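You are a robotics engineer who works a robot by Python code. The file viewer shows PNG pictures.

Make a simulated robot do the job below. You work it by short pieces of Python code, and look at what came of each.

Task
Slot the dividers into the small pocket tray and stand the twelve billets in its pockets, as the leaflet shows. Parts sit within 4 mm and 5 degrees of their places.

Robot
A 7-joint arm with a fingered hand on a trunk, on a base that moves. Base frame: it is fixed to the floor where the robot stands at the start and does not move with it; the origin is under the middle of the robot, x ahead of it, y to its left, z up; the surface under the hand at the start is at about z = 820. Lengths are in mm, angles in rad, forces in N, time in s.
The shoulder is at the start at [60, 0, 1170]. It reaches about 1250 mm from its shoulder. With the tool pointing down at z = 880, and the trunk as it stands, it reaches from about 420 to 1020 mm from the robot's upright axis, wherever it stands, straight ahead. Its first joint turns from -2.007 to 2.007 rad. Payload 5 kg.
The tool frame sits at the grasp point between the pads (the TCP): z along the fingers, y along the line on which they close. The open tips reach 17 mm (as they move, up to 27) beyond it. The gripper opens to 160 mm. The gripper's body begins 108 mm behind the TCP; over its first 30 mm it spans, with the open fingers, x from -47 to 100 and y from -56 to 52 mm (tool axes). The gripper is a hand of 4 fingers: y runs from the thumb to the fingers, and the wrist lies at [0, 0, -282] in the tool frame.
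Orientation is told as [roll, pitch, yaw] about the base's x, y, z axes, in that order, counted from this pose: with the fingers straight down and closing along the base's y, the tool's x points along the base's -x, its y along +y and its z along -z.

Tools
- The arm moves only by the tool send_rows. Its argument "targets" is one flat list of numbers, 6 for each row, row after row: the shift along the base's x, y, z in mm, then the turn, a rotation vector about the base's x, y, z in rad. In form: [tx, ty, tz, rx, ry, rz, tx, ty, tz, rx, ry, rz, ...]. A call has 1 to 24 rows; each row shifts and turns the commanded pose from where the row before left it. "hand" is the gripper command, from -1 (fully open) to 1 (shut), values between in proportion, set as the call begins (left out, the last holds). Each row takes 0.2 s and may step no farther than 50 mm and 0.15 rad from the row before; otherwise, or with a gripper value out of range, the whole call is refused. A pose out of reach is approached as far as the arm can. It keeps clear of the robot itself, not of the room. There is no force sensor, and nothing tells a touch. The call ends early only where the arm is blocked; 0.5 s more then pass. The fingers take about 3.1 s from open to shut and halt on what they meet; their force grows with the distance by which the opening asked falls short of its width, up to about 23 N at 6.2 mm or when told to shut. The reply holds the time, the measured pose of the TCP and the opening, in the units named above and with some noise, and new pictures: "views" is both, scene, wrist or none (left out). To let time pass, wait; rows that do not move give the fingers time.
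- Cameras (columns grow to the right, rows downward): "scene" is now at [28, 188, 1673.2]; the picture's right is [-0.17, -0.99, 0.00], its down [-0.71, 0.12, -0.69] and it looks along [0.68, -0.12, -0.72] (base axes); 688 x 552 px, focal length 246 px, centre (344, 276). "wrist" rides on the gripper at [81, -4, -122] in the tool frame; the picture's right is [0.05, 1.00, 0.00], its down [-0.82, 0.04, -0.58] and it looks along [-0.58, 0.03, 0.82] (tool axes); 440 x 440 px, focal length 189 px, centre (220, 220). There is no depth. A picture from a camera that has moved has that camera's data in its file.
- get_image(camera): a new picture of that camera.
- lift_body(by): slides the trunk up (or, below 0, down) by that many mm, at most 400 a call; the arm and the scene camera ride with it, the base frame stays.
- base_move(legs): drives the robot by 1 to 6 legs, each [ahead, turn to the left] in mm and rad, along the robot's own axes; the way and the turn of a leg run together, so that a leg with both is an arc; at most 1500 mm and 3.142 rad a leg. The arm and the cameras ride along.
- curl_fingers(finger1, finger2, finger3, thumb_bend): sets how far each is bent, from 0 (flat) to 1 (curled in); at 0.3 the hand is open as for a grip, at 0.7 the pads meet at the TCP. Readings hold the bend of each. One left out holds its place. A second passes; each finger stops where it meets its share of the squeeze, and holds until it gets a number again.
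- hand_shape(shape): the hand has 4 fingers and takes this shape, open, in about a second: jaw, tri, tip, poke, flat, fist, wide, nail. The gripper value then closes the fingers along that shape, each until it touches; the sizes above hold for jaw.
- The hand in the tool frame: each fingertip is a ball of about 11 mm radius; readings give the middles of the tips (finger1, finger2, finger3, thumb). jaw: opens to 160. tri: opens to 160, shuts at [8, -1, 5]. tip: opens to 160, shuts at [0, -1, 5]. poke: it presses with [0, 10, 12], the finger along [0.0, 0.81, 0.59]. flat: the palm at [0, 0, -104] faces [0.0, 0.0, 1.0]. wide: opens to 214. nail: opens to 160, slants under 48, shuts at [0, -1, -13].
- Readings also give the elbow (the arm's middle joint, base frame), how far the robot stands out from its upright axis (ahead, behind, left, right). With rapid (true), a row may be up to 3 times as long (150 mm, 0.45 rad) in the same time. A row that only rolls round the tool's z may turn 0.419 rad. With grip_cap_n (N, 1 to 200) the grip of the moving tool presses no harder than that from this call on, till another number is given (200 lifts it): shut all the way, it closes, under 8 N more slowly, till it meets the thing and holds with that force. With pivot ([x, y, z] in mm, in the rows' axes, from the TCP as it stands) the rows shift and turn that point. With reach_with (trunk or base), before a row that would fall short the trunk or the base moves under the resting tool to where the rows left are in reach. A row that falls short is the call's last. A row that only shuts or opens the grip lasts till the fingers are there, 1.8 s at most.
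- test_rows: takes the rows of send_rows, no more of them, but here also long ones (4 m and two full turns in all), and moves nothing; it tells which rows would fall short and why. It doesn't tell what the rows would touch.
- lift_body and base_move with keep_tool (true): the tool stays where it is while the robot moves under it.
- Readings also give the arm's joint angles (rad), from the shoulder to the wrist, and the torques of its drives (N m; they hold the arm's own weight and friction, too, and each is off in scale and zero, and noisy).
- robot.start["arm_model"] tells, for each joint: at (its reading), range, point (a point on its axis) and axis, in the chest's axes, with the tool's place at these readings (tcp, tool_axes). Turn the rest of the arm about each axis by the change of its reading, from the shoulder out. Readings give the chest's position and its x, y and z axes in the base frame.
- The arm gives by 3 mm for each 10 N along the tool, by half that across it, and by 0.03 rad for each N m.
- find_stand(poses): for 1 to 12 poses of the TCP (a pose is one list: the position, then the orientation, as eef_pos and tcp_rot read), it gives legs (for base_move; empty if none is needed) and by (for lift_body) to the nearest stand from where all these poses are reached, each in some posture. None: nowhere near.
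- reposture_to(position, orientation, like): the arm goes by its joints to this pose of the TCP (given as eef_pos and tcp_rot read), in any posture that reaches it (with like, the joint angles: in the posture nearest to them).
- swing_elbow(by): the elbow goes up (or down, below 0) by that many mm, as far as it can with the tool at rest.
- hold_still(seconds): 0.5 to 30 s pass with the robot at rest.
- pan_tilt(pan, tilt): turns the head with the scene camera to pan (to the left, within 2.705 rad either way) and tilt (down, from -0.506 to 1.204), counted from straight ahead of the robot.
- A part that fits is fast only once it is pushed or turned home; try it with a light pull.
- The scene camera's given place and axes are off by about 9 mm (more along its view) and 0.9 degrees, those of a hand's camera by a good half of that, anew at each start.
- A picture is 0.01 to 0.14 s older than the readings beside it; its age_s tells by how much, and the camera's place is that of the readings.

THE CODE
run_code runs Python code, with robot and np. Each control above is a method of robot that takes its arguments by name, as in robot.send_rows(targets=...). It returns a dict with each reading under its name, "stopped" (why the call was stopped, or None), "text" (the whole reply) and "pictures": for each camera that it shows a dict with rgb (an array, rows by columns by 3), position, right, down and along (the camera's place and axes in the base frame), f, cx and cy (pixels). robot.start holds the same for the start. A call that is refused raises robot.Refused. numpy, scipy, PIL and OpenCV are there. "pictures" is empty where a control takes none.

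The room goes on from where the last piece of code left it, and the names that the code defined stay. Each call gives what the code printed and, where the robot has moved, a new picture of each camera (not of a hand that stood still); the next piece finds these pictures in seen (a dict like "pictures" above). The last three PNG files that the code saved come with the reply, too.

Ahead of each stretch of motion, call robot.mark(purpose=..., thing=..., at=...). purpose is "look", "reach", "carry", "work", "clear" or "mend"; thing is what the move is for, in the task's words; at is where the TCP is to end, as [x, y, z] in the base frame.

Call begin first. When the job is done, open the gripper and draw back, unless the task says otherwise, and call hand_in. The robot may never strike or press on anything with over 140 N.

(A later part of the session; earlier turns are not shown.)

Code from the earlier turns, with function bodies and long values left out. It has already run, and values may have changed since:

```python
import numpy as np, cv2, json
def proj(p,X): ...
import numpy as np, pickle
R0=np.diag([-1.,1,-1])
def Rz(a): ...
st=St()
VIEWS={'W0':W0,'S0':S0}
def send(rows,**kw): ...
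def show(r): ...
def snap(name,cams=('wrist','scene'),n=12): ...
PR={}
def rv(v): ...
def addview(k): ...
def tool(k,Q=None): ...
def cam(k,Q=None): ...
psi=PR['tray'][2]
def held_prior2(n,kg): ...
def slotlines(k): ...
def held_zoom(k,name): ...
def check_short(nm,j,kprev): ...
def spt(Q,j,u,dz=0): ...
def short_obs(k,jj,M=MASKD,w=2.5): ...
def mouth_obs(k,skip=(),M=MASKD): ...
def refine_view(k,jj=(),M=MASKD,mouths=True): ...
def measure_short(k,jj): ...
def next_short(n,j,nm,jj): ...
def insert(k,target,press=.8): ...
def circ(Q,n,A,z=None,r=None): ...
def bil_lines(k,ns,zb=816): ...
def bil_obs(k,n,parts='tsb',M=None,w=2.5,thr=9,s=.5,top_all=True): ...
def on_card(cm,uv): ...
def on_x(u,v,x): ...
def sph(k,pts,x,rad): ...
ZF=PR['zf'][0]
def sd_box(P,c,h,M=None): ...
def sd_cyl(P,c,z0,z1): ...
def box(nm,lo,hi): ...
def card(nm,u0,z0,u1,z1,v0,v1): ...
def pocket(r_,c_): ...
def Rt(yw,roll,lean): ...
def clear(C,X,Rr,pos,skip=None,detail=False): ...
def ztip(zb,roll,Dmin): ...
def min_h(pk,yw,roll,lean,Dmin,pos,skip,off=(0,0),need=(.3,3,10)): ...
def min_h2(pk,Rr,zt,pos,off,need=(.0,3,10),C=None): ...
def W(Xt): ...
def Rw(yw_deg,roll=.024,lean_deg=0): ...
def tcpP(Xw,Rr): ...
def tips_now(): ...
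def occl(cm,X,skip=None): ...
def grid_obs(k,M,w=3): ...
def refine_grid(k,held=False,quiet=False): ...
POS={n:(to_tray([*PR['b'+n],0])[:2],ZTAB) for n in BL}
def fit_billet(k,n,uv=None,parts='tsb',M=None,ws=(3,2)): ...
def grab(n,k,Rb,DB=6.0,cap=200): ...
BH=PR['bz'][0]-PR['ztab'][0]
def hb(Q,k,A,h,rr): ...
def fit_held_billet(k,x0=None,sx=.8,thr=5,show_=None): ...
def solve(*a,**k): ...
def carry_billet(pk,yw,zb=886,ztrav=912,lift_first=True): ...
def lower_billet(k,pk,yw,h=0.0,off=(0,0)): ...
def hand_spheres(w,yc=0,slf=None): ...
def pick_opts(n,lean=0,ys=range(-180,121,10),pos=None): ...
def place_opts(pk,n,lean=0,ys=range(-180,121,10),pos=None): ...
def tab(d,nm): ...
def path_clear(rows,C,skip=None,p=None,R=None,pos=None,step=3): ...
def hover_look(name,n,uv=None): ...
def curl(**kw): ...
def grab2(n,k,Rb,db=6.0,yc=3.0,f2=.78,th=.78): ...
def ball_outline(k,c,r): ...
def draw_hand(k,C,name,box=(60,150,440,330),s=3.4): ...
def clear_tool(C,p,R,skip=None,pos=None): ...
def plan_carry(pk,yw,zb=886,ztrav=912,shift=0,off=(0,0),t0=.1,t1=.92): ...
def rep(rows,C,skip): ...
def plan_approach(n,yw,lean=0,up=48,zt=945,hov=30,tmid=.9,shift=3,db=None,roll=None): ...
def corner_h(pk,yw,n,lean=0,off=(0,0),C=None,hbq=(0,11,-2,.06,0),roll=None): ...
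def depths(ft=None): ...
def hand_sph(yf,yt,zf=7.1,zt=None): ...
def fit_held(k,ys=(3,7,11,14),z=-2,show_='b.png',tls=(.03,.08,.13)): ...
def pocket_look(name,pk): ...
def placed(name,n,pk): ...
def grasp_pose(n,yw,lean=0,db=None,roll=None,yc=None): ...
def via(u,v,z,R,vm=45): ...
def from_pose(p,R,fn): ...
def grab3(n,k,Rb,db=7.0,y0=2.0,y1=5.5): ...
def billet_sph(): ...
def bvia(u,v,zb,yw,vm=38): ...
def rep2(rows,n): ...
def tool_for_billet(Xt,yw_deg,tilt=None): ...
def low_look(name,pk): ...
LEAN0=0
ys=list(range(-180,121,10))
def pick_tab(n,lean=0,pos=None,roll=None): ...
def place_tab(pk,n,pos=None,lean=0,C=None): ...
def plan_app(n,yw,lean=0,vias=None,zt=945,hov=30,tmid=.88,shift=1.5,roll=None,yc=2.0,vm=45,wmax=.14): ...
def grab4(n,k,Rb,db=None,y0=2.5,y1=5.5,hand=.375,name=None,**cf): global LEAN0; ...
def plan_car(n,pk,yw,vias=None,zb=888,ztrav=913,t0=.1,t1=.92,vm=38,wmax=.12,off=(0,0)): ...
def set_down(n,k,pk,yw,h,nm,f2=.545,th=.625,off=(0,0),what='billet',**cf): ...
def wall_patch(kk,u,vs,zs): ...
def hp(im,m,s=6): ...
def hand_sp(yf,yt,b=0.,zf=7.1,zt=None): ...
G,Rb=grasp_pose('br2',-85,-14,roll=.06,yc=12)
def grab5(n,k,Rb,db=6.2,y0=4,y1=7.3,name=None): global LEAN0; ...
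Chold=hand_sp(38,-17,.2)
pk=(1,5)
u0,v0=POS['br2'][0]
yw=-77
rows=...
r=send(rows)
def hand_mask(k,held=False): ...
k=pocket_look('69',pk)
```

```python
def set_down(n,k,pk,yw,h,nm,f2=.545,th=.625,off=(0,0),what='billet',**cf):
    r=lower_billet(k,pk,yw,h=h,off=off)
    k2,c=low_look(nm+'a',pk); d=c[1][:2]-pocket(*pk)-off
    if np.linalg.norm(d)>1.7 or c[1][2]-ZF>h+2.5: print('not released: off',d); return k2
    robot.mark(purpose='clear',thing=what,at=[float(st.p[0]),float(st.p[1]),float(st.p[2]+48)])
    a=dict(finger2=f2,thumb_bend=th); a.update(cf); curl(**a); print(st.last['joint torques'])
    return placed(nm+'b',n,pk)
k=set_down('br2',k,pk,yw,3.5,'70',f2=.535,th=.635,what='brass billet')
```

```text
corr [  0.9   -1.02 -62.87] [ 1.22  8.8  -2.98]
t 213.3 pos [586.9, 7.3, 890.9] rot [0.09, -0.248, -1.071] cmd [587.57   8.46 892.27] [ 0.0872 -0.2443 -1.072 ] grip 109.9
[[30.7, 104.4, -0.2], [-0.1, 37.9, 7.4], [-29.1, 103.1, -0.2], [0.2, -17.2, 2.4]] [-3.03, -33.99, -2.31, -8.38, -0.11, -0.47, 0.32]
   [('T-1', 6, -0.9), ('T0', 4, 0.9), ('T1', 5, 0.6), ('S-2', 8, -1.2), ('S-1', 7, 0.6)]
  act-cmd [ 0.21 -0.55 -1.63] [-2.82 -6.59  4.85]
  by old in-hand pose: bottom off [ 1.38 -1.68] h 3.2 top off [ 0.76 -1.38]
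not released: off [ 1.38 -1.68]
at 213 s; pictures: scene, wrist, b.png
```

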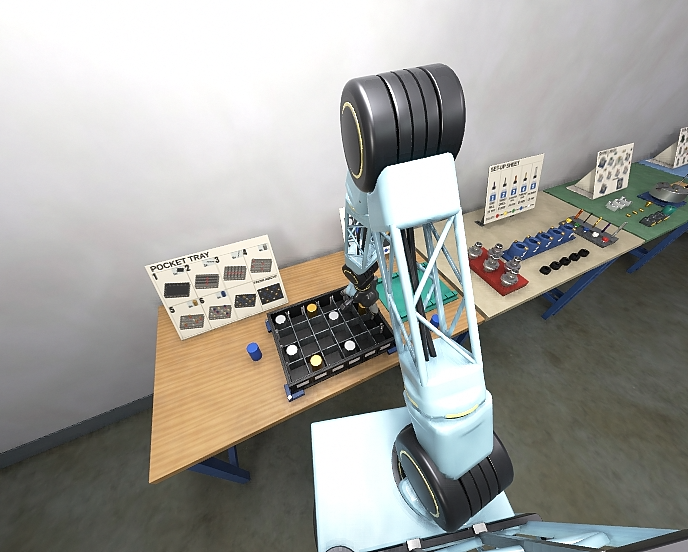

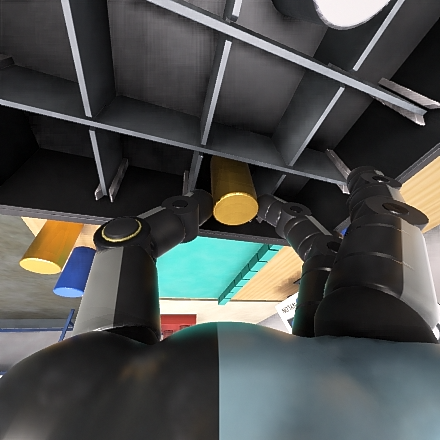

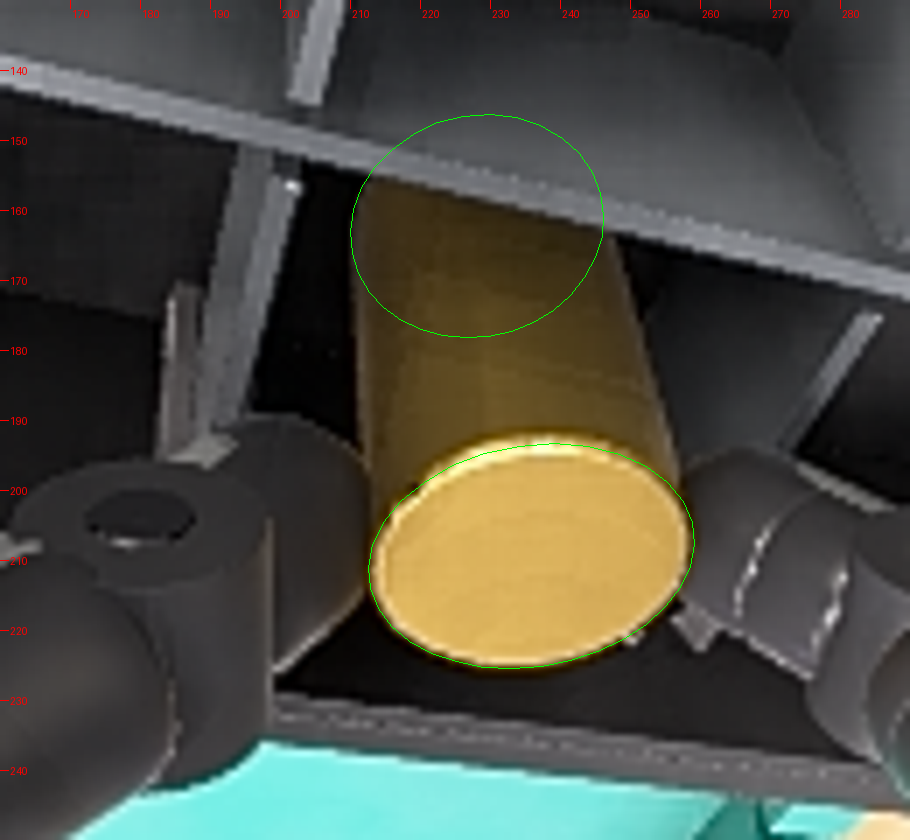

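```python
r=send([np.r_[Rz(psi)@[-.9,1.0,0],0,0,0]]); show(r)
robot.mark(purpose='clear',thing='brass billet',at=[float(st.p[0]),float(st.p[1]),float(st.p[2]+48)])
curl(finger2=.535,thumb_bend=.635); print(st.last['joint torques'])
k=placed('70b','br2',pk); LEAN0=0
print('%-12s'%'yaw',' '.join('%4g'%v for v in ys))
tab(pick_tab('br4'),'br4'); tab(place_tab((2,4),'br4'),'(2,4)')
sv=PR['hb'].copy(); PR['hb']=np.array([0,9,-1,.06,0])
for y_ in(-140,-132,-90,-48,-40): print(y_,clear_tool(hand_sph(35,-20),*tool_for_billet([*pocket(2,4),ZF+1],y_),'br4'),clear_tool(hand_sph(42,-29),*tool_for_billet([*pocket(2,4),ZF+1],y_),'br4')[0])
PR['hb']=sv
```

```text
t 213.7 pos [586.5, 9.5, 891.1] rot [0.092, -0.251, -1.072] cmd [586.42   9.17 892.27] [ 0.0872 -0.2443 -1.072 ] grip 109.5
t 215.0 pos [584.8, 8.4, 891.7] rot [0.087, -0.244, -1.073] cmd [586.42   9.17 892.27] [ 0.0872 -0.2443 -1.072 ] grip 119.2
  bend [0.2, 0.53, 0.2, 0.63] [[30.7, 104.4, -0.2], [0.4, 44.4, 7.0], [-29.1, 103.1, -0.2], [0.4, -26.9, 3.9]]
[-1.62, -29.85, -2.49, -8.04, 0.01, -0.49, 0.06]
   [('T-1', 6, -0.5), ('T1', 4, 1.2), ('S-2', 9, -1.0), ('S-1', 8, 0.5)]
  act-cmd [-0.47 -0.13 -1.22] [-1.77  1.75  4.27]
  hb [-0.684 13.49   1.885  0.08   0.219] sd [0.287 0.142 0.443 0.004 0.005] n 42 low 10 rms 0.54
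  top [  35.65 -156.84  890.49] bottom [  36.28 -158.5   823.02]
  off top (free z) [ 1.2  -0.13]  at known z [ 1.58 -0.86] 1.8
yaw          -180 -170 -160 -150 -140 -130 -120 -110 -100  -90  -80  -70  -60  -50  -40  -30  -20  -10    0   10   20   30   40   50   60   70   80   90  100  110  120
br4            13   13   16   20   26   32   36   40   43   47   40   22    8    1    1    3    1    1    4    1    4   15   21   29   35   40   44   49   47   43   39
(2,4)           4    4    4    4    4    4    4    4    4    4    4    4    4    4    4    4    4    4    4    4    4    4    4    4    4    4    4    4    4    4    4
-140 [(1.4, 'div'), (8.5, 'rim'), (35.3, 'st1')] (-1.4, 'div')
-132 [(3.1, 'div'), (8.4, 'rim'), (35.1, 'st1')] (-0.6, 'div')
-90 [(-0.2, 'div'), (28.4, 'div'), (45.0, 'rim')] (-1.3, 'div')
-48 [(3.1, 'div'), (16.4, 'st2'), (50.1, 'st2')] (-0.6, 'div')
-40 [(1.4, 'div'), (12.6, 'st2'), (49.0, 'rim')] (-1.4, 'div')
at 215 s; pictures: scene, wrist, b.png
```

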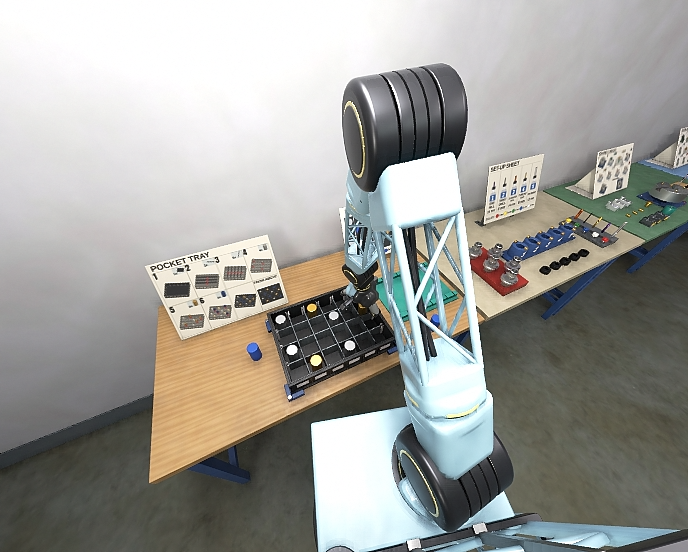

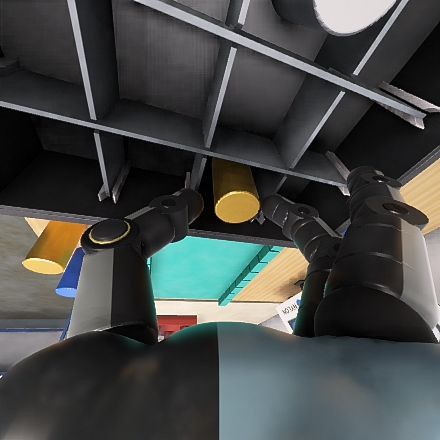

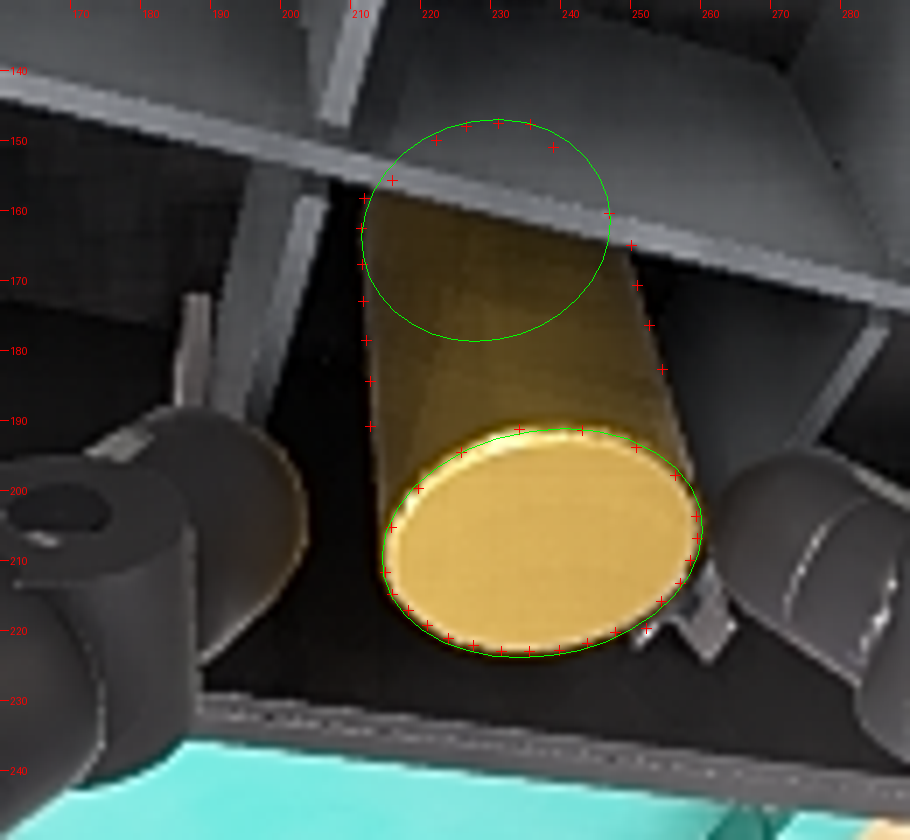

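```python
rows,Rb,G=plan_app('br4',-105,shift=1.0)
o=path_clear(rows,hand_sp(44.5,-27,.2),None); print([x[:3] for x in o[:6]]); print(clear_tool(hand_sp(36,-39,.2),G,Rb,'br4'))
robot.mark(purpose='reach',thing='brass billet',at=[float(x) for x in G])
r=send(rows); show(r); print(r['bend'],r['fingertips'])
k=hover_look('71','br4')
```

```text
11 rows; min [(15.4, 'br4'), (41.0, 'rim'), (69.2, 'rim')] at [10, 3, 3]
[[(2.1, 'br2'), (7.5, 'rim'), (41.0, 'rim')], [(3.9, 'br2'), (11.0, 'rim'), (45.7, 'rim')], [(10.4, 'br2'), (17.5, 'rim'), (55.9, 'rim')], [(19.3, 'rim'), (32.5, 'rim'), (69.1, 'rim')], [(27.6, 'rim'), (49.0, 'rim'), (79.9, 'rim')], [(32.7, 'rim'), (43.2, 'rim'), (84.9, 'rim')]]
[(48.8, 'ny3'), (51.9, 'ny3'), (69.5, 'ny3')]
t 217.8 pos [462.2, -174.5, 915.1] rot [0.028, 0.001, -1.544] cmd [ 462.15 -173.74  915.86] [ 0.028   0.     -1.5476] grip 118.6
[0.2, 0.53, 0.2, 0.63] [[30.7, 104.4, -0.2], [0.4, 44.4, 7.0], [-29.1, 103.1, -0.2], [0.1, -25.7, 4.0]]
br4 [ 463.91 -174.2 ] n 37 rms 0.49
  moved [-0.39 -0.51] tray [-146.44 -300.51] act-cmd [-0.35 -0.74 -0.4 ]
at 218 s; pictures: scene, wrist, a.png
```

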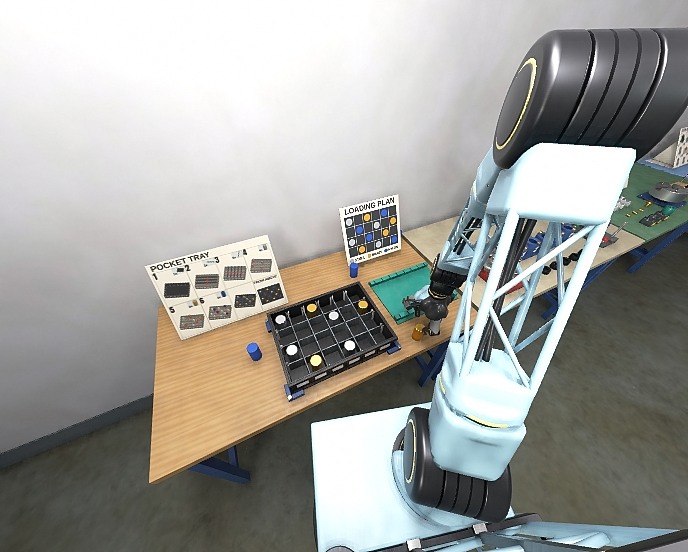

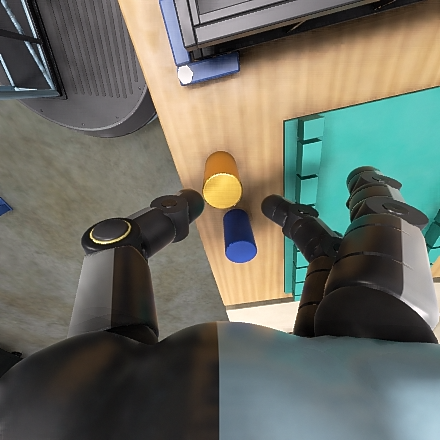

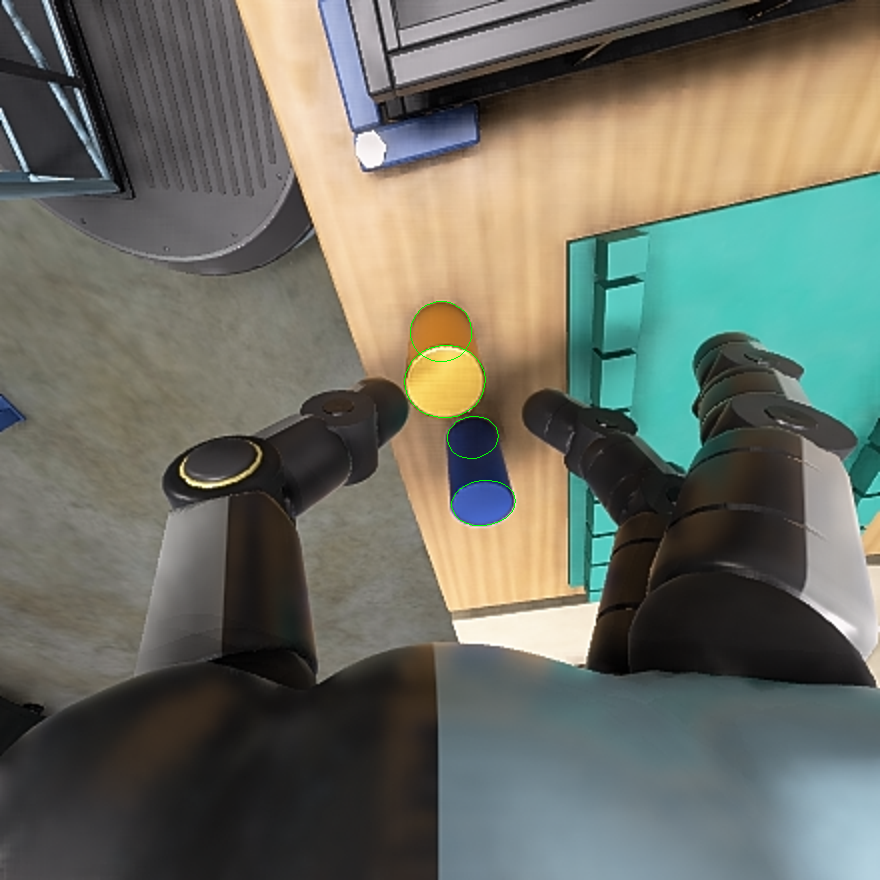

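```python
Gb=grab4('br4',k,Rb,name='72',y0=4.6,y1=5.5,db=6.0)
if Gb is not None:
    Chold=hand_sph(35,-20); pk,yw=(2,4),-132
    rows=plan_car('br4',pk,yw)
    print(clear_tool(Chold,*tool_for_billet([*pocket(*pk),ZF+2],yw),'br4'))
```

```text
t 219.0 pos [457.9, -175.8, 885.6] rot [0.028, 0.001, -1.544] cmd [ 458.51 -173.81  885.82] [ 0.028   0.     -1.5476] grip 50.7
   [0.03, 0.57, 0.02, 0.57] [[30.1, 121.6, -12.2], [-0.1, 36.2, 6.3], [-29.7, 125.1, -15.3], [0.0, -36.8, 3.7]]
t 220.1 pos [457.6, -175.9, 885.7] rot [0.028, 0.001, -1.544] cmd [ 458.51 -173.81  885.82] [ 0.028   0.     -1.5476] grip 130.8
  bend [0.03, 0.58, 0.0, 0.65] [[30.1, 121.6, -12.2], [0.2, 35.7, 5.7], [-30.6, 126.3, -16.7], [0.7, -19.5, 2.8]]
  hb [ 0.199  9.419 -0.472  0.061  0.009] sd [0.292 0.129 0.439 0.003 0.004] n 45 low 13 rms 0.4
  top [-143.41 -301.44  886.36] bottom [-145.38 -300.26  818.9 ]
  expected top [ 0.33  6.25 -0.36] depths ([4.6, 5.0], [26.6, 28.7])
13 rows; min [(48.6, 'ny3'), (63.0, 'ny3'), (70.5, 'ny3')] at [0, 0, 0] end [505.  59. 954.]
  billet [(21.3, 'rim'), (20.4, 'rim'), (20.4, 'rim'), (20.2, 'div')]
every row is in reach
[(4.2, 'div'), (10.3, 'rim'), (36.5, 'st1')]
at 220 s; pictures: scene, wrist, b.png
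```

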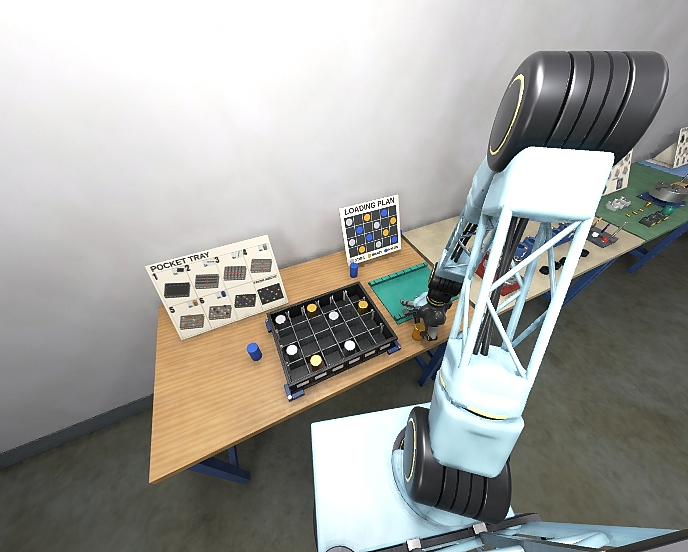

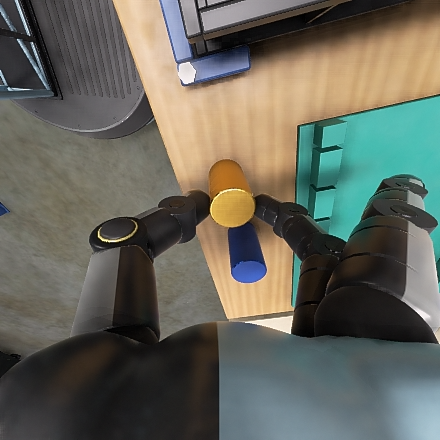

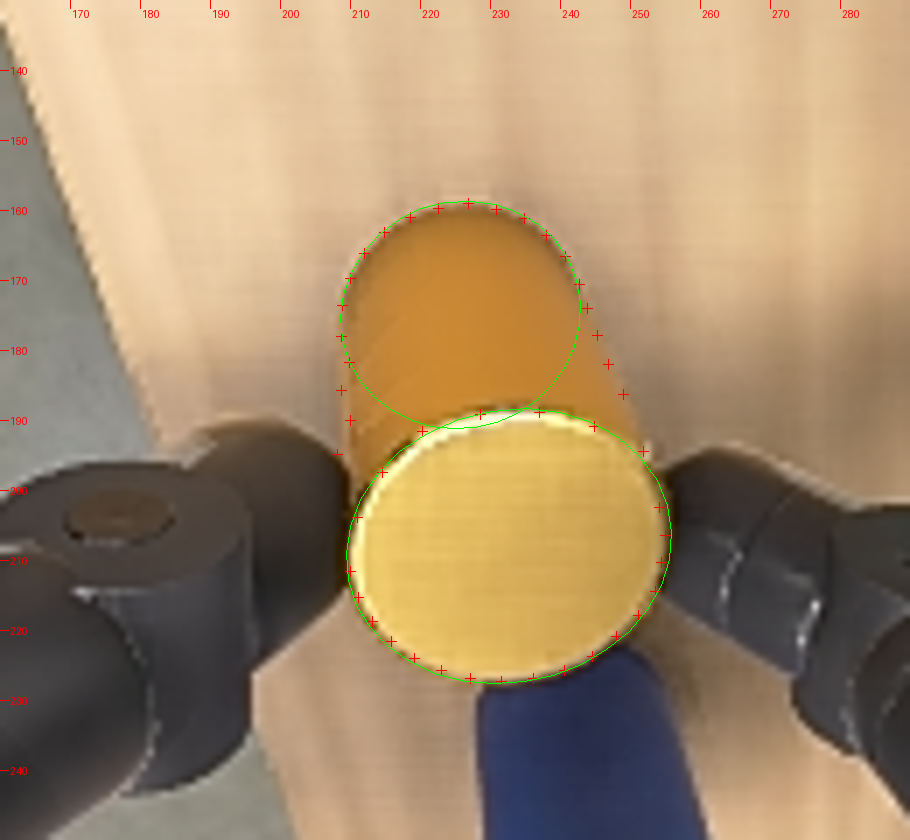

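```python
robot.mark(purpose='carry',thing='brass billet',at=[float(x) for x in tool_for_billet([*pocket(*pk),ZF+2],yw)[0]])
r=send(rows); show(r); print(r['bend'],r['fingertips'],r['joint angles'])
k=pocket_look('73',pk)
```

```text
t 223.2 pos [504.4, 58.1, 953.6] rot [0.063, -0.011, -2.017] cmd [504.8   59.31 954.46] [ 0.0609 -0.0092 -2.0191] grip 130.7
[0.03, 0.57, 0.0, 0.66] [[30.1, 121.6, -12.2], [0.3, 34.7, 6.8], [-30.6, 126.3, -16.7], [0.7, -19.5, 2.8]] [-0.305, 0.319, -0.162, 2.377, 0.019, 0.405, 0.579]
   [('T-1', 9, -0.6), ('T0', 10, 0.9), ('T1', 9, -0.3), ('S-2', 6, -0.4), ('S-1', 12, 0.2), ('S0', 9, 0.6), ('S1', 5, -1.2)]
  act-cmd [-0.82 -0.3  -2.12] [-4.25 -2.91  4.5 ]
  hb [ 0.514  9.604 -0.131  0.063  0.016] sd [0.307 0.134 0.451 0.003 0.004] n 44 low 13 rms 0.46
  top [-34.93 -93.95 953.09] bottom [-34.63 -93.88 885.59]
  pocket [-34.45 -94.03] depths ([5.3, 4.8], [25.5, 28.9])
at 223 s; pictures: scene, wrist, b.png, a.png
```

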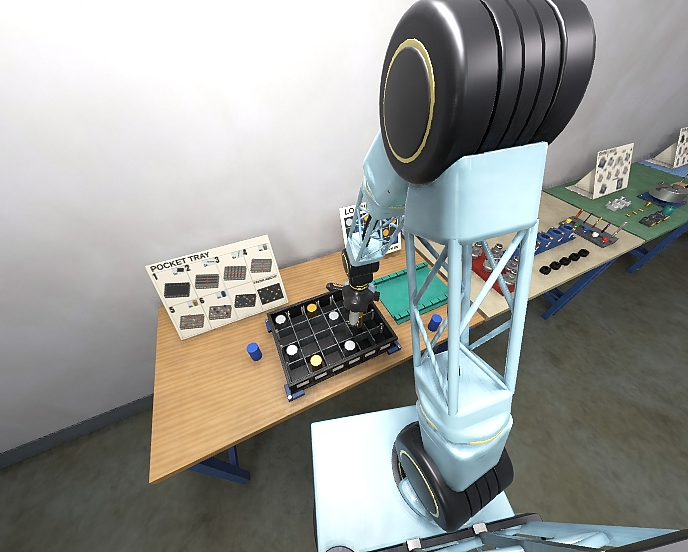

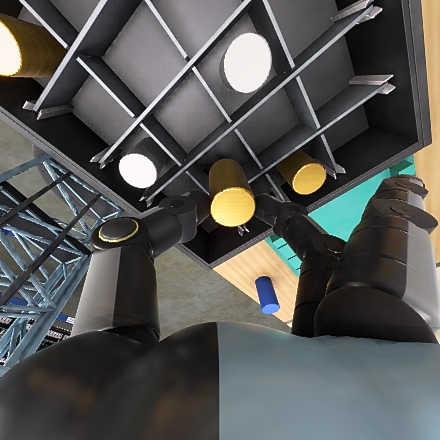

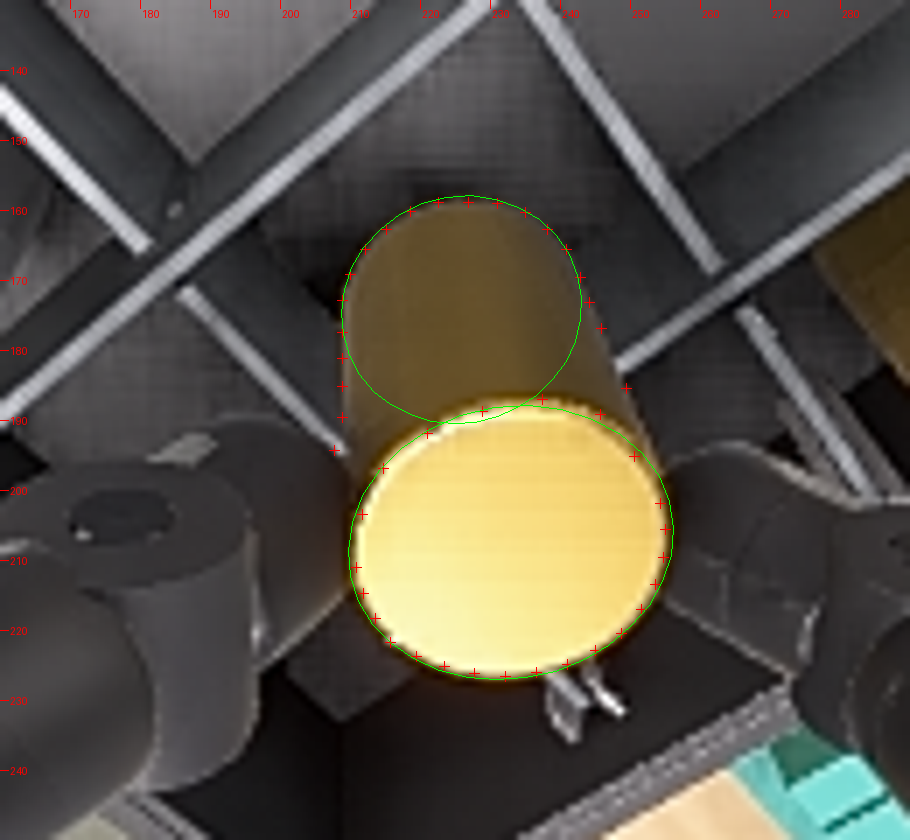

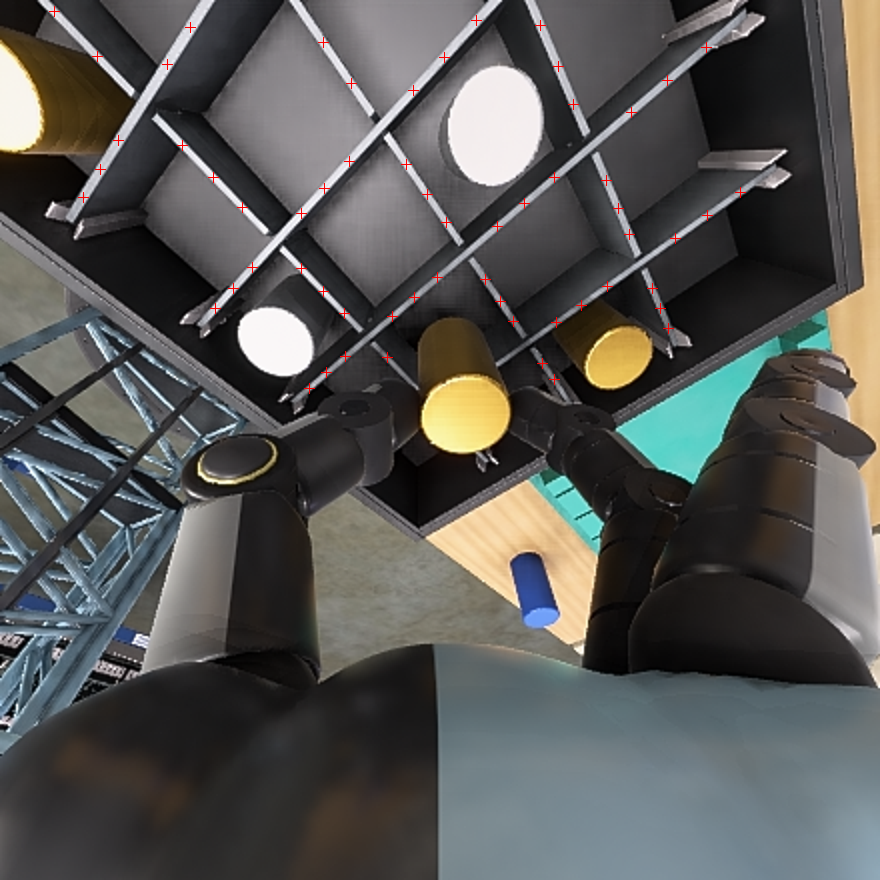

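```python
k=set_down('br4',k,pk,yw,2.0,'74',f2=.515,th=.64,what='brass billet',finger1=0,finger3=0)
q=(0,21.5,-2.5,.18,0)
for y_ in range(-234,-221,2): print(y_,corner_h((3,5),y_,'ny3',C=hand_sph(47.3,-8.8,8,-.8),hbq=q),corner_h((3,5),y_,'ny3',C=hand_sph(51,-15,7),hbq=q,off=(.6,.6)))
for y_ in(-160,-170,-180,-190,-200):
    G,Rb=grasp_pose('ny3',y_,roll=.15,yc=17); print(y_,clear_tool(hand_sph(49,-25),G,Rb,'ny3'))
```

```text
corr [  0.5    0.1  -61.32] [-2.37  3.99 -4.7 ]
t 224.9 pos [503.3, 58.7, 891.8] rot [0.06, -0.011, -2.026] cmd [505.3   59.42 893.14] [ 0.0583 -0.0131 -2.0238] grip 130.7
[[30.1, 121.6, -12.2], [0.3, 34.7, 6.8], [-30.6, 126.3, -16.7], [0.7, -19.5, 2.8]] [-2.64, -30.11, -0.13, -7.23, 0.06, -0.46, 0.29]
   [('T-1', 9, -1.0), ('T0', 6, 1.6), ('T1', 7, -0.1), ('S-2', 9, -0.6), ('S-1', 6, 0.3), ('S0', 8, 0.0)]
  act-cmd [-0.87  0.18 -1.23] [-0.35 -3.   -0.22]
  by old in-hand pose: bottom off [0.14 0.69] h 2.9 top off [0.06 0.44]
t 226.2 pos [503.7, 59.1, 893.5] rot [0.062, -0.01, -2.025] cmd [505.3   59.42 893.14] [ 0.0583 -0.0131 -2.0238] grip 131.7
  bend [0.03, 0.51, 0.0, 0.68] [[30.1, 121.6, -12.2], [0.2, 49.6, 5.8], [-30.6, 126.3, -16.7], [0.0, -21.0, 5.6]]
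[-2.27, -26.95, -1.34, -7.52, -0.1, -0.7, 0.04]
   [('T-1', 9, -1.1), ('T0', 6, 1.5), ('T1', 7, -0.0), ('S-2', 9, -0.4), ('S-1', 6, -0.1), ('S0', 7, 0.1)]
  act-cmd [-1.55  0.1  -1.14] [ 0.04 -3.46 -0.74]
  hb [-0.64  10.178  3.331  0.058  0.002] sd [0.31  0.135 0.468 0.004 0.005] n 43 low 11 rms 0.72
  top [-35.3 -94.9 889.3] bottom [-35.52 -95.53 821.8 ]
  off top (free z) [-0.85 -0.87]  at known z [-0.72 -0.61] 0.9
-234 (0.4, [(-0.0, 'rim'), (36.6, 'rim'), (21.8, 'br4')]) (10.5, [(0.0, 'rim'), (44.7, 'rim'), (32.0, 'br4')])
-232 (0, [(0.5, 'rim'), (37.1, 'rim'), (21.3, 'br4')]) (6.1, [(-0.0, 'rim'), (41.9, 'rim'), (27.6, 'br4')])
-230 (0, [(1.1, 'rim'), (38.0, 'rim'), (21.3, 'br4')]) (5.7, [(0.3, 'div'), (42.3, 'rim'), (27.2, 'br4')])
-228 (0, [(0.8, 'rim'), (38.9, 'rim'), (21.3, 'br4')]) (5.2, [(0.0, 'div'), (42.7, 'rim'), (26.8, 'br4')])
-226 (0, [(0.1, 'rim'), (38.4, 'rim'), (21.3, 'br4')]) (9.2, [(-0.0, 'rim'), (45.6, 'rim'), (30.7, 'br4')])
-224 (3.9, [(0.1, 'rim'), (40.9, 'rim'), (25.3, 'br4')]) (11.4, [(-0.0, 'rim'), (46.9, 'rim'), (32.9, 'br4')])
-222 (7.9, [(0.0, 'rim'), (43.5, 'rim'), (29.2, 'br4')]) (12.7, [(-0.0, 'rim'), (47.3, 'rim'), (34.2, 'br4')])
-160 [(100.5, 'rim'), (192.5, 'rim'), (100.5, 'rim')]
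-170 [(95.8, 'rim'), (197.1, 'rim'), (95.8, 'rim')]
-180 [(94.6, 'rim'), (201.7, 'rim'), (94.6, 'rim')]
-190 [(95.7, 'rim'), (198.1, 'rim'), (95.7, 'rim')]
-200 [(99.1, 'rim'), (193.5, 'rim'), (99.1, 'rim')]
at 226 s; pictures: scene, wrist, b.png
```

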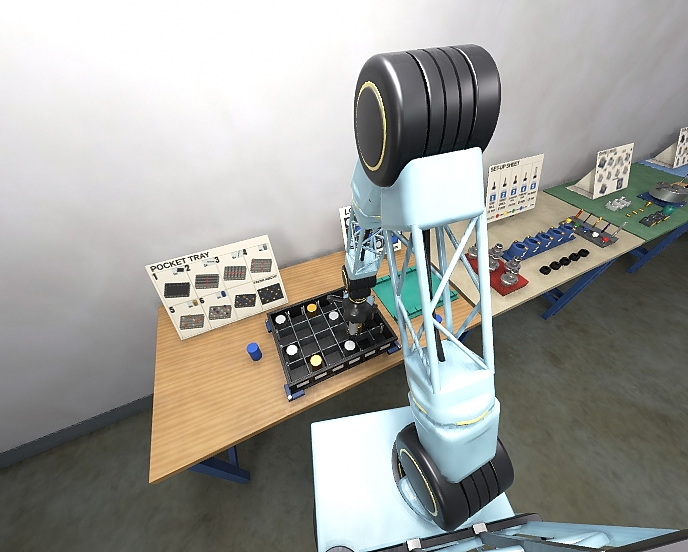

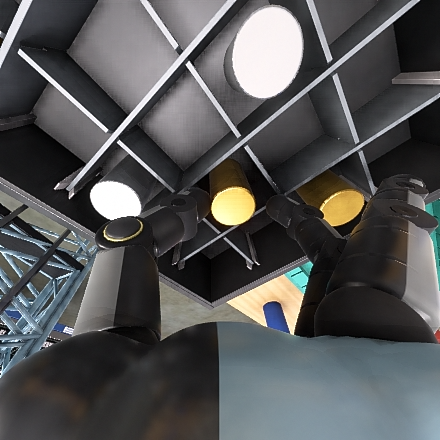

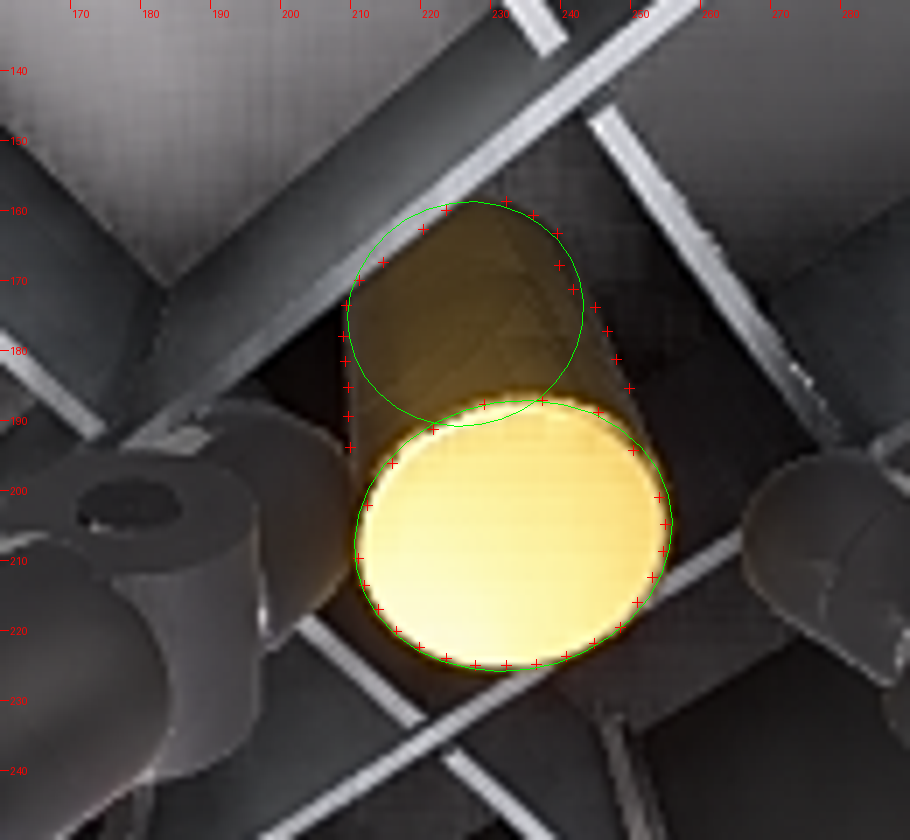

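```python
rows,Rb,G=plan_app('ny3',-182,shift=-1.2,roll=.15,yc=15)
Pn,Rn=tool_for_billet([*pocket(3,5),890],-229)
tr=np.vstack([rows,[0,0,-30,0,0,0],[0,0,85,0,0,0],np.r_[Pn-G-[0,0,85],(Rn*Rb.inv()).as_rotvec()],[0,0,-64,0,0,0]])
print(robot.test_rows(targets=[float(x) for x in tr.ravel()])['text'].split('\n')[0])
robot.mark(purpose='reach',thing='nylon billet',at=[float(x) for x in G])
r=send(rows); show(r); print(r['bend'],r['fingertips'],r['joint angles'])
k=hover_look('75','ny3')
```

```text
13 rows; min [(17.4, 'ny3'), (46.5, 'rim'), (72.7, 'st1')] at [12, 3, 3]
every row is in reach
t 229.4 pos [490.0, -238.9, 911.4] rot [0.151, 0.002, -2.888] cmd [ 490.03 -236.31  913.62] [ 0.15    0.     -2.8915] grip 135.8
[0.03, 0.51, 0.0, 0.64] [[30.1, 121.6, -12.2], [0.2, 49.6, 5.8], [-30.6, 126.3, -16.7], [-0.1, -24.7, 4.7]] [0.098, 0.471, -0.389, 2.321, 0.206, 0.288, 0.684]
ny3 [ 492.69 -251.78] n 37 rms 0.53
  moved [-1.21 -0.3 ] tray [-140.63 -383.05] act-cmd [-0.07 -0.83 -1.23]
at 229 s; pictures: scene, wrist, a.png
```

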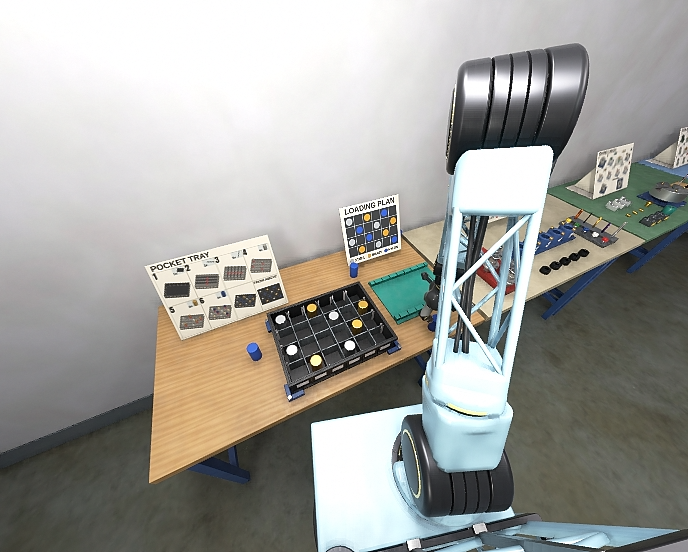

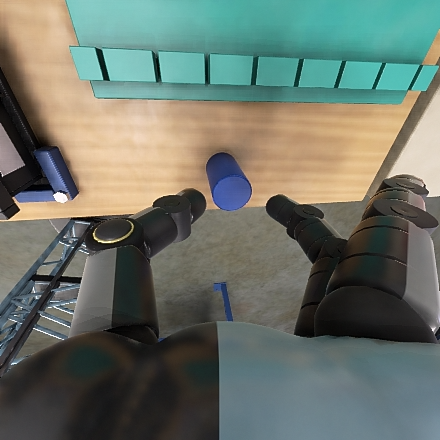

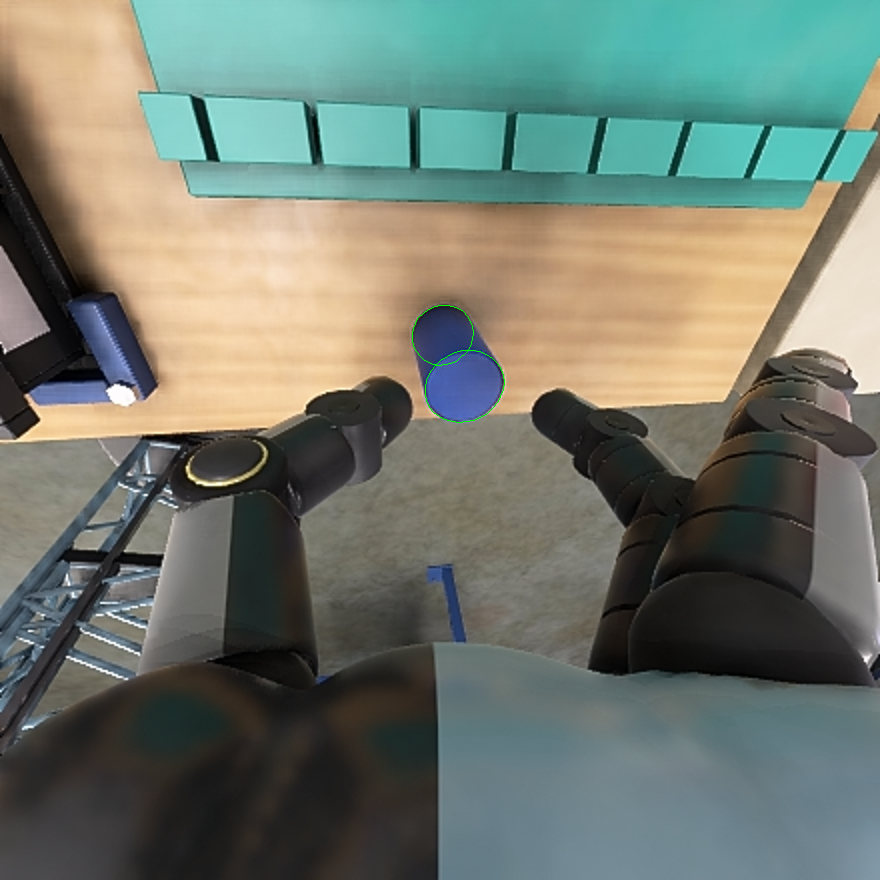

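```python
def grab6(n,k,Rb,db,y0,y1,name,hand=None,tls=(.04,.09,.14,.19),**cf):
    global LEAN0
    t,R=tool(k); off=(VIEWS[k]['cmd'][0]-t)*[.7,.7,.5]; ey=Rb.as_matrix()@R0@[0,1,0]; ey[2]=0; ey/=np.linalg.norm(ey)
    Gc=tcpP(np.r_[PR['b'+n],PR['bz'][0]-db],Rb)+off; Gb=Gc-y1*ey; Ga=Gc-y0*ey
    P=[st.p,Ga+[0,0,24],Ga+[0,0,12],(Ga+Gb)/2+[0,0,3],Gb]
    r=send([np.r_[P[i+1]-P[i],0,0,0] for i in range(4)],**({} if hand is None else {'hand':hand})); show(r); print('  ',r['bend'],r['fingertips'])
    if hand is not None and abs(r['grip_width']-50)>4: print('opening not there yet'); return None
    a=dict(finger1=0,finger2=.78,finger3=0,thumb_bend=.78); a.update(cf); curl(**a)
    snap(name,('wrist',)); kk='W'+name; addview(kk); t,R=tool(kk); LEAN0=float((R.T@[0,0,-1])[0]); x=R.T@(np.r_[PR['b'+n],PR['bz'][0]]-t)
    fit_held(kk,ys=x[1]+np.array([0,3,6,9,12]),z=x[2]-1,tls=tls); print('  expected top',x,'depths',depths()); return Gb
Gb=grab6('ny3',k,Rb,9.7,14,17.5,'76',tls=(.15,.2,.25,.3))
```

```text
t 230.5 pos [487.7, -234.9, 881.9] rot [0.153, 0.002, -2.888] cmd [ 488.21 -233.45  882.47] [ 0.15    0.     -2.8915] grip 135.8
   [0.03, 0.51, 0.0, 0.64] [[30.1, 121.6, -12.2], [0.2, 49.6, 5.8], [-30.6, 126.3, -16.7], [-0.1, -24.7, 4.7]]
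t 231.6 pos [488.0, -234.8, 881.5] rot [0.151, 0.002, -2.888] cmd [ 488.21 -233.45  882.47] [ 0.15    0.     -2.8915] grip 119.8
  bend [0.03, 0.52, 0.0, 0.7] [[30.1, 121.6, -12.2], [0.2, 46.8, 7.6], [-30.6, 126.3, -16.7], [-0.4, -8.4, 1.2]]
  hb [-0.387 22.611 -1.398  0.212  0.023] sd [0.297 0.155 0.432 0.004 0.004] n 42 low 13 rms 0.27
  top [-141.64 -386.52  886.48] bottom [-139.86 -382.4   819.13]
  expected top [ 0.51 19.1  -1.61] depths ([3.7, 9.1], [25.5, 29.8])
at 232 s; pictures: scene, wrist, b.png
```

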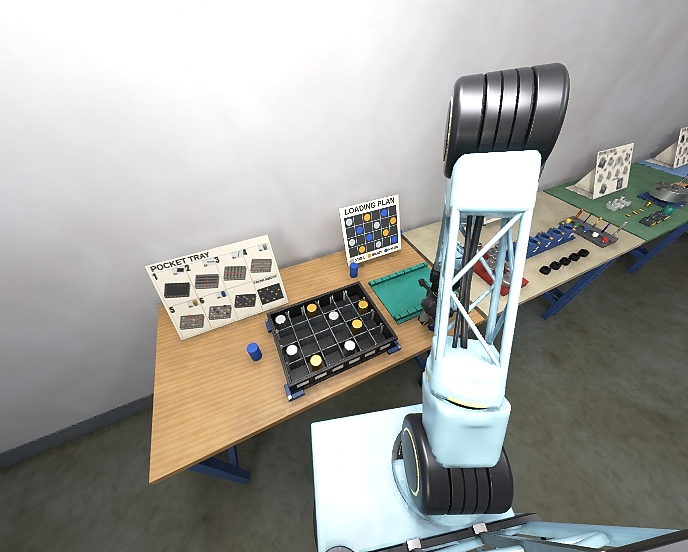

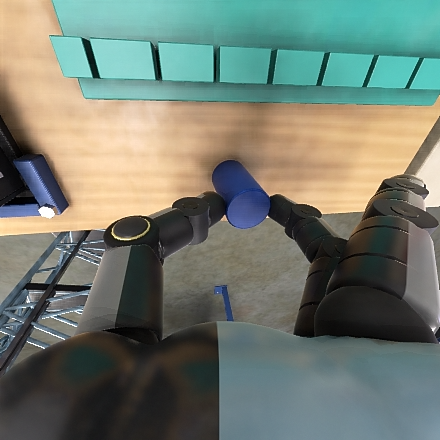

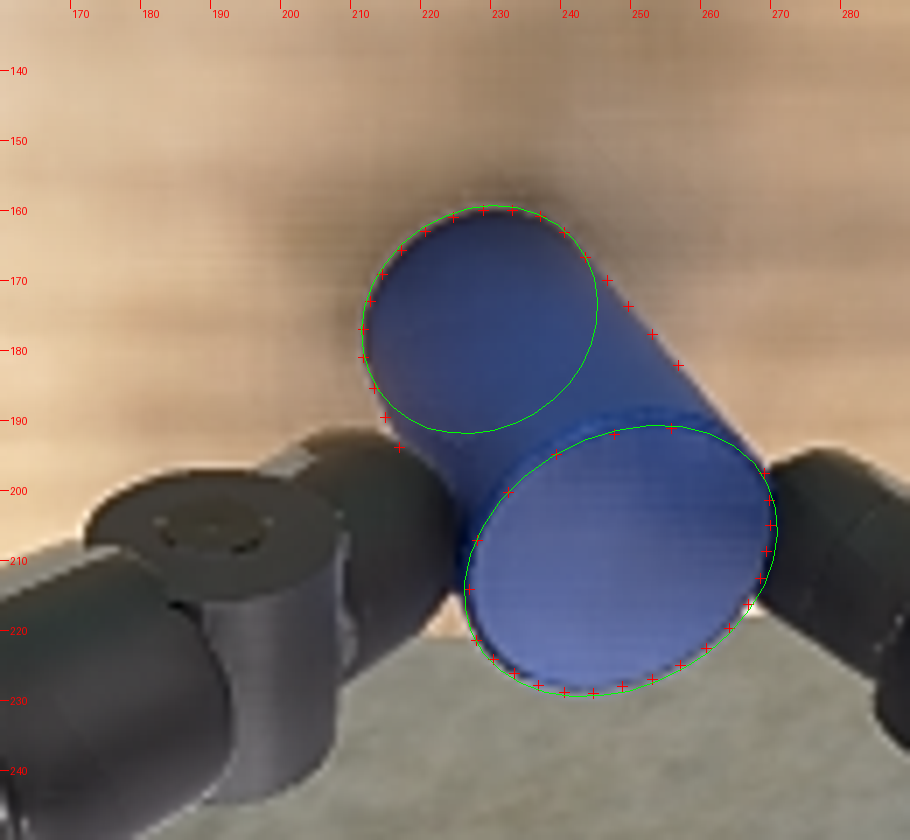

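```python
Chold=hand_sp(47,-8.5,.03,7.6,.5); pk,yw=(3,5),-229
PR['hb'][4]=.005; PR['hb'][3]=.2
rows=plan_car('ny3',pk,yw,zb=897,ztrav=915,wmax=.13)
robot.mark(purpose='carry',thing='nylon billet',at=[float(x) for x in tool_for_billet([*pocket(*pk),ZF+4],yw)[0]])
r=send(rows); show(r); print(r['bend'],r['fingertips'],r['joint angles'])
k=pocket_look('77',pk)
```

```text
13 rows; min [(58.7, 'rim'), (101.3, 'rim'), (95.3, 'br4')] at [12, 12, 12] end [477.  -6. 959.]
  billet [(22.5, 'rim'), (19.7, 'rim'), (15.7, 'rim'), (14.3, 'rim')]
every row is in reach
t 234.6 pos [477.9, -8.3, 958.3] rot [0.205, -0.001, 2.57] cmd [476.96  -5.87 958.64] [ 0.2    -0.005   2.5709] grip 119.8
[0.03, 0.52, 0.0, 0.7] [[30.1, 121.6, -12.2], [0.2, 46.8, 7.6], [-30.6, 126.3, -16.7], [-0.4, -8.4, 1.2]] [-0.726, 0.431, -0.726, 2.342, 0.202, 0.597, 1.997]
   [('T-1', 5, -1.2), ('T0', 18, 0.6), ('T1', 5, -0.6), ('S-2', 8, -0.4), ('S-1', 6, 0.4), ('S0', 3, 0.4), ('S1', 4, -0.5), ('S2', 4, 0.0)]
  act-cmd [-0.19 -2.31 -0.63] [-7.05 -1.6   4.41]
  hb [ 1.307 22.338 -2.61   0.209  0.002] sd [0.307 0.166 0.459 0.004 0.004] n 43 low 13 rms 0.56
  top [-102.62 -159.84  965.11] bottom [-102.3  -159.79  897.61]
  pocket [-103.35 -156.71] depths ([4.9, 10.1], [26.1, 29.3])
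at 235 s; pictures: scene, wrist, b.png, a.png
```

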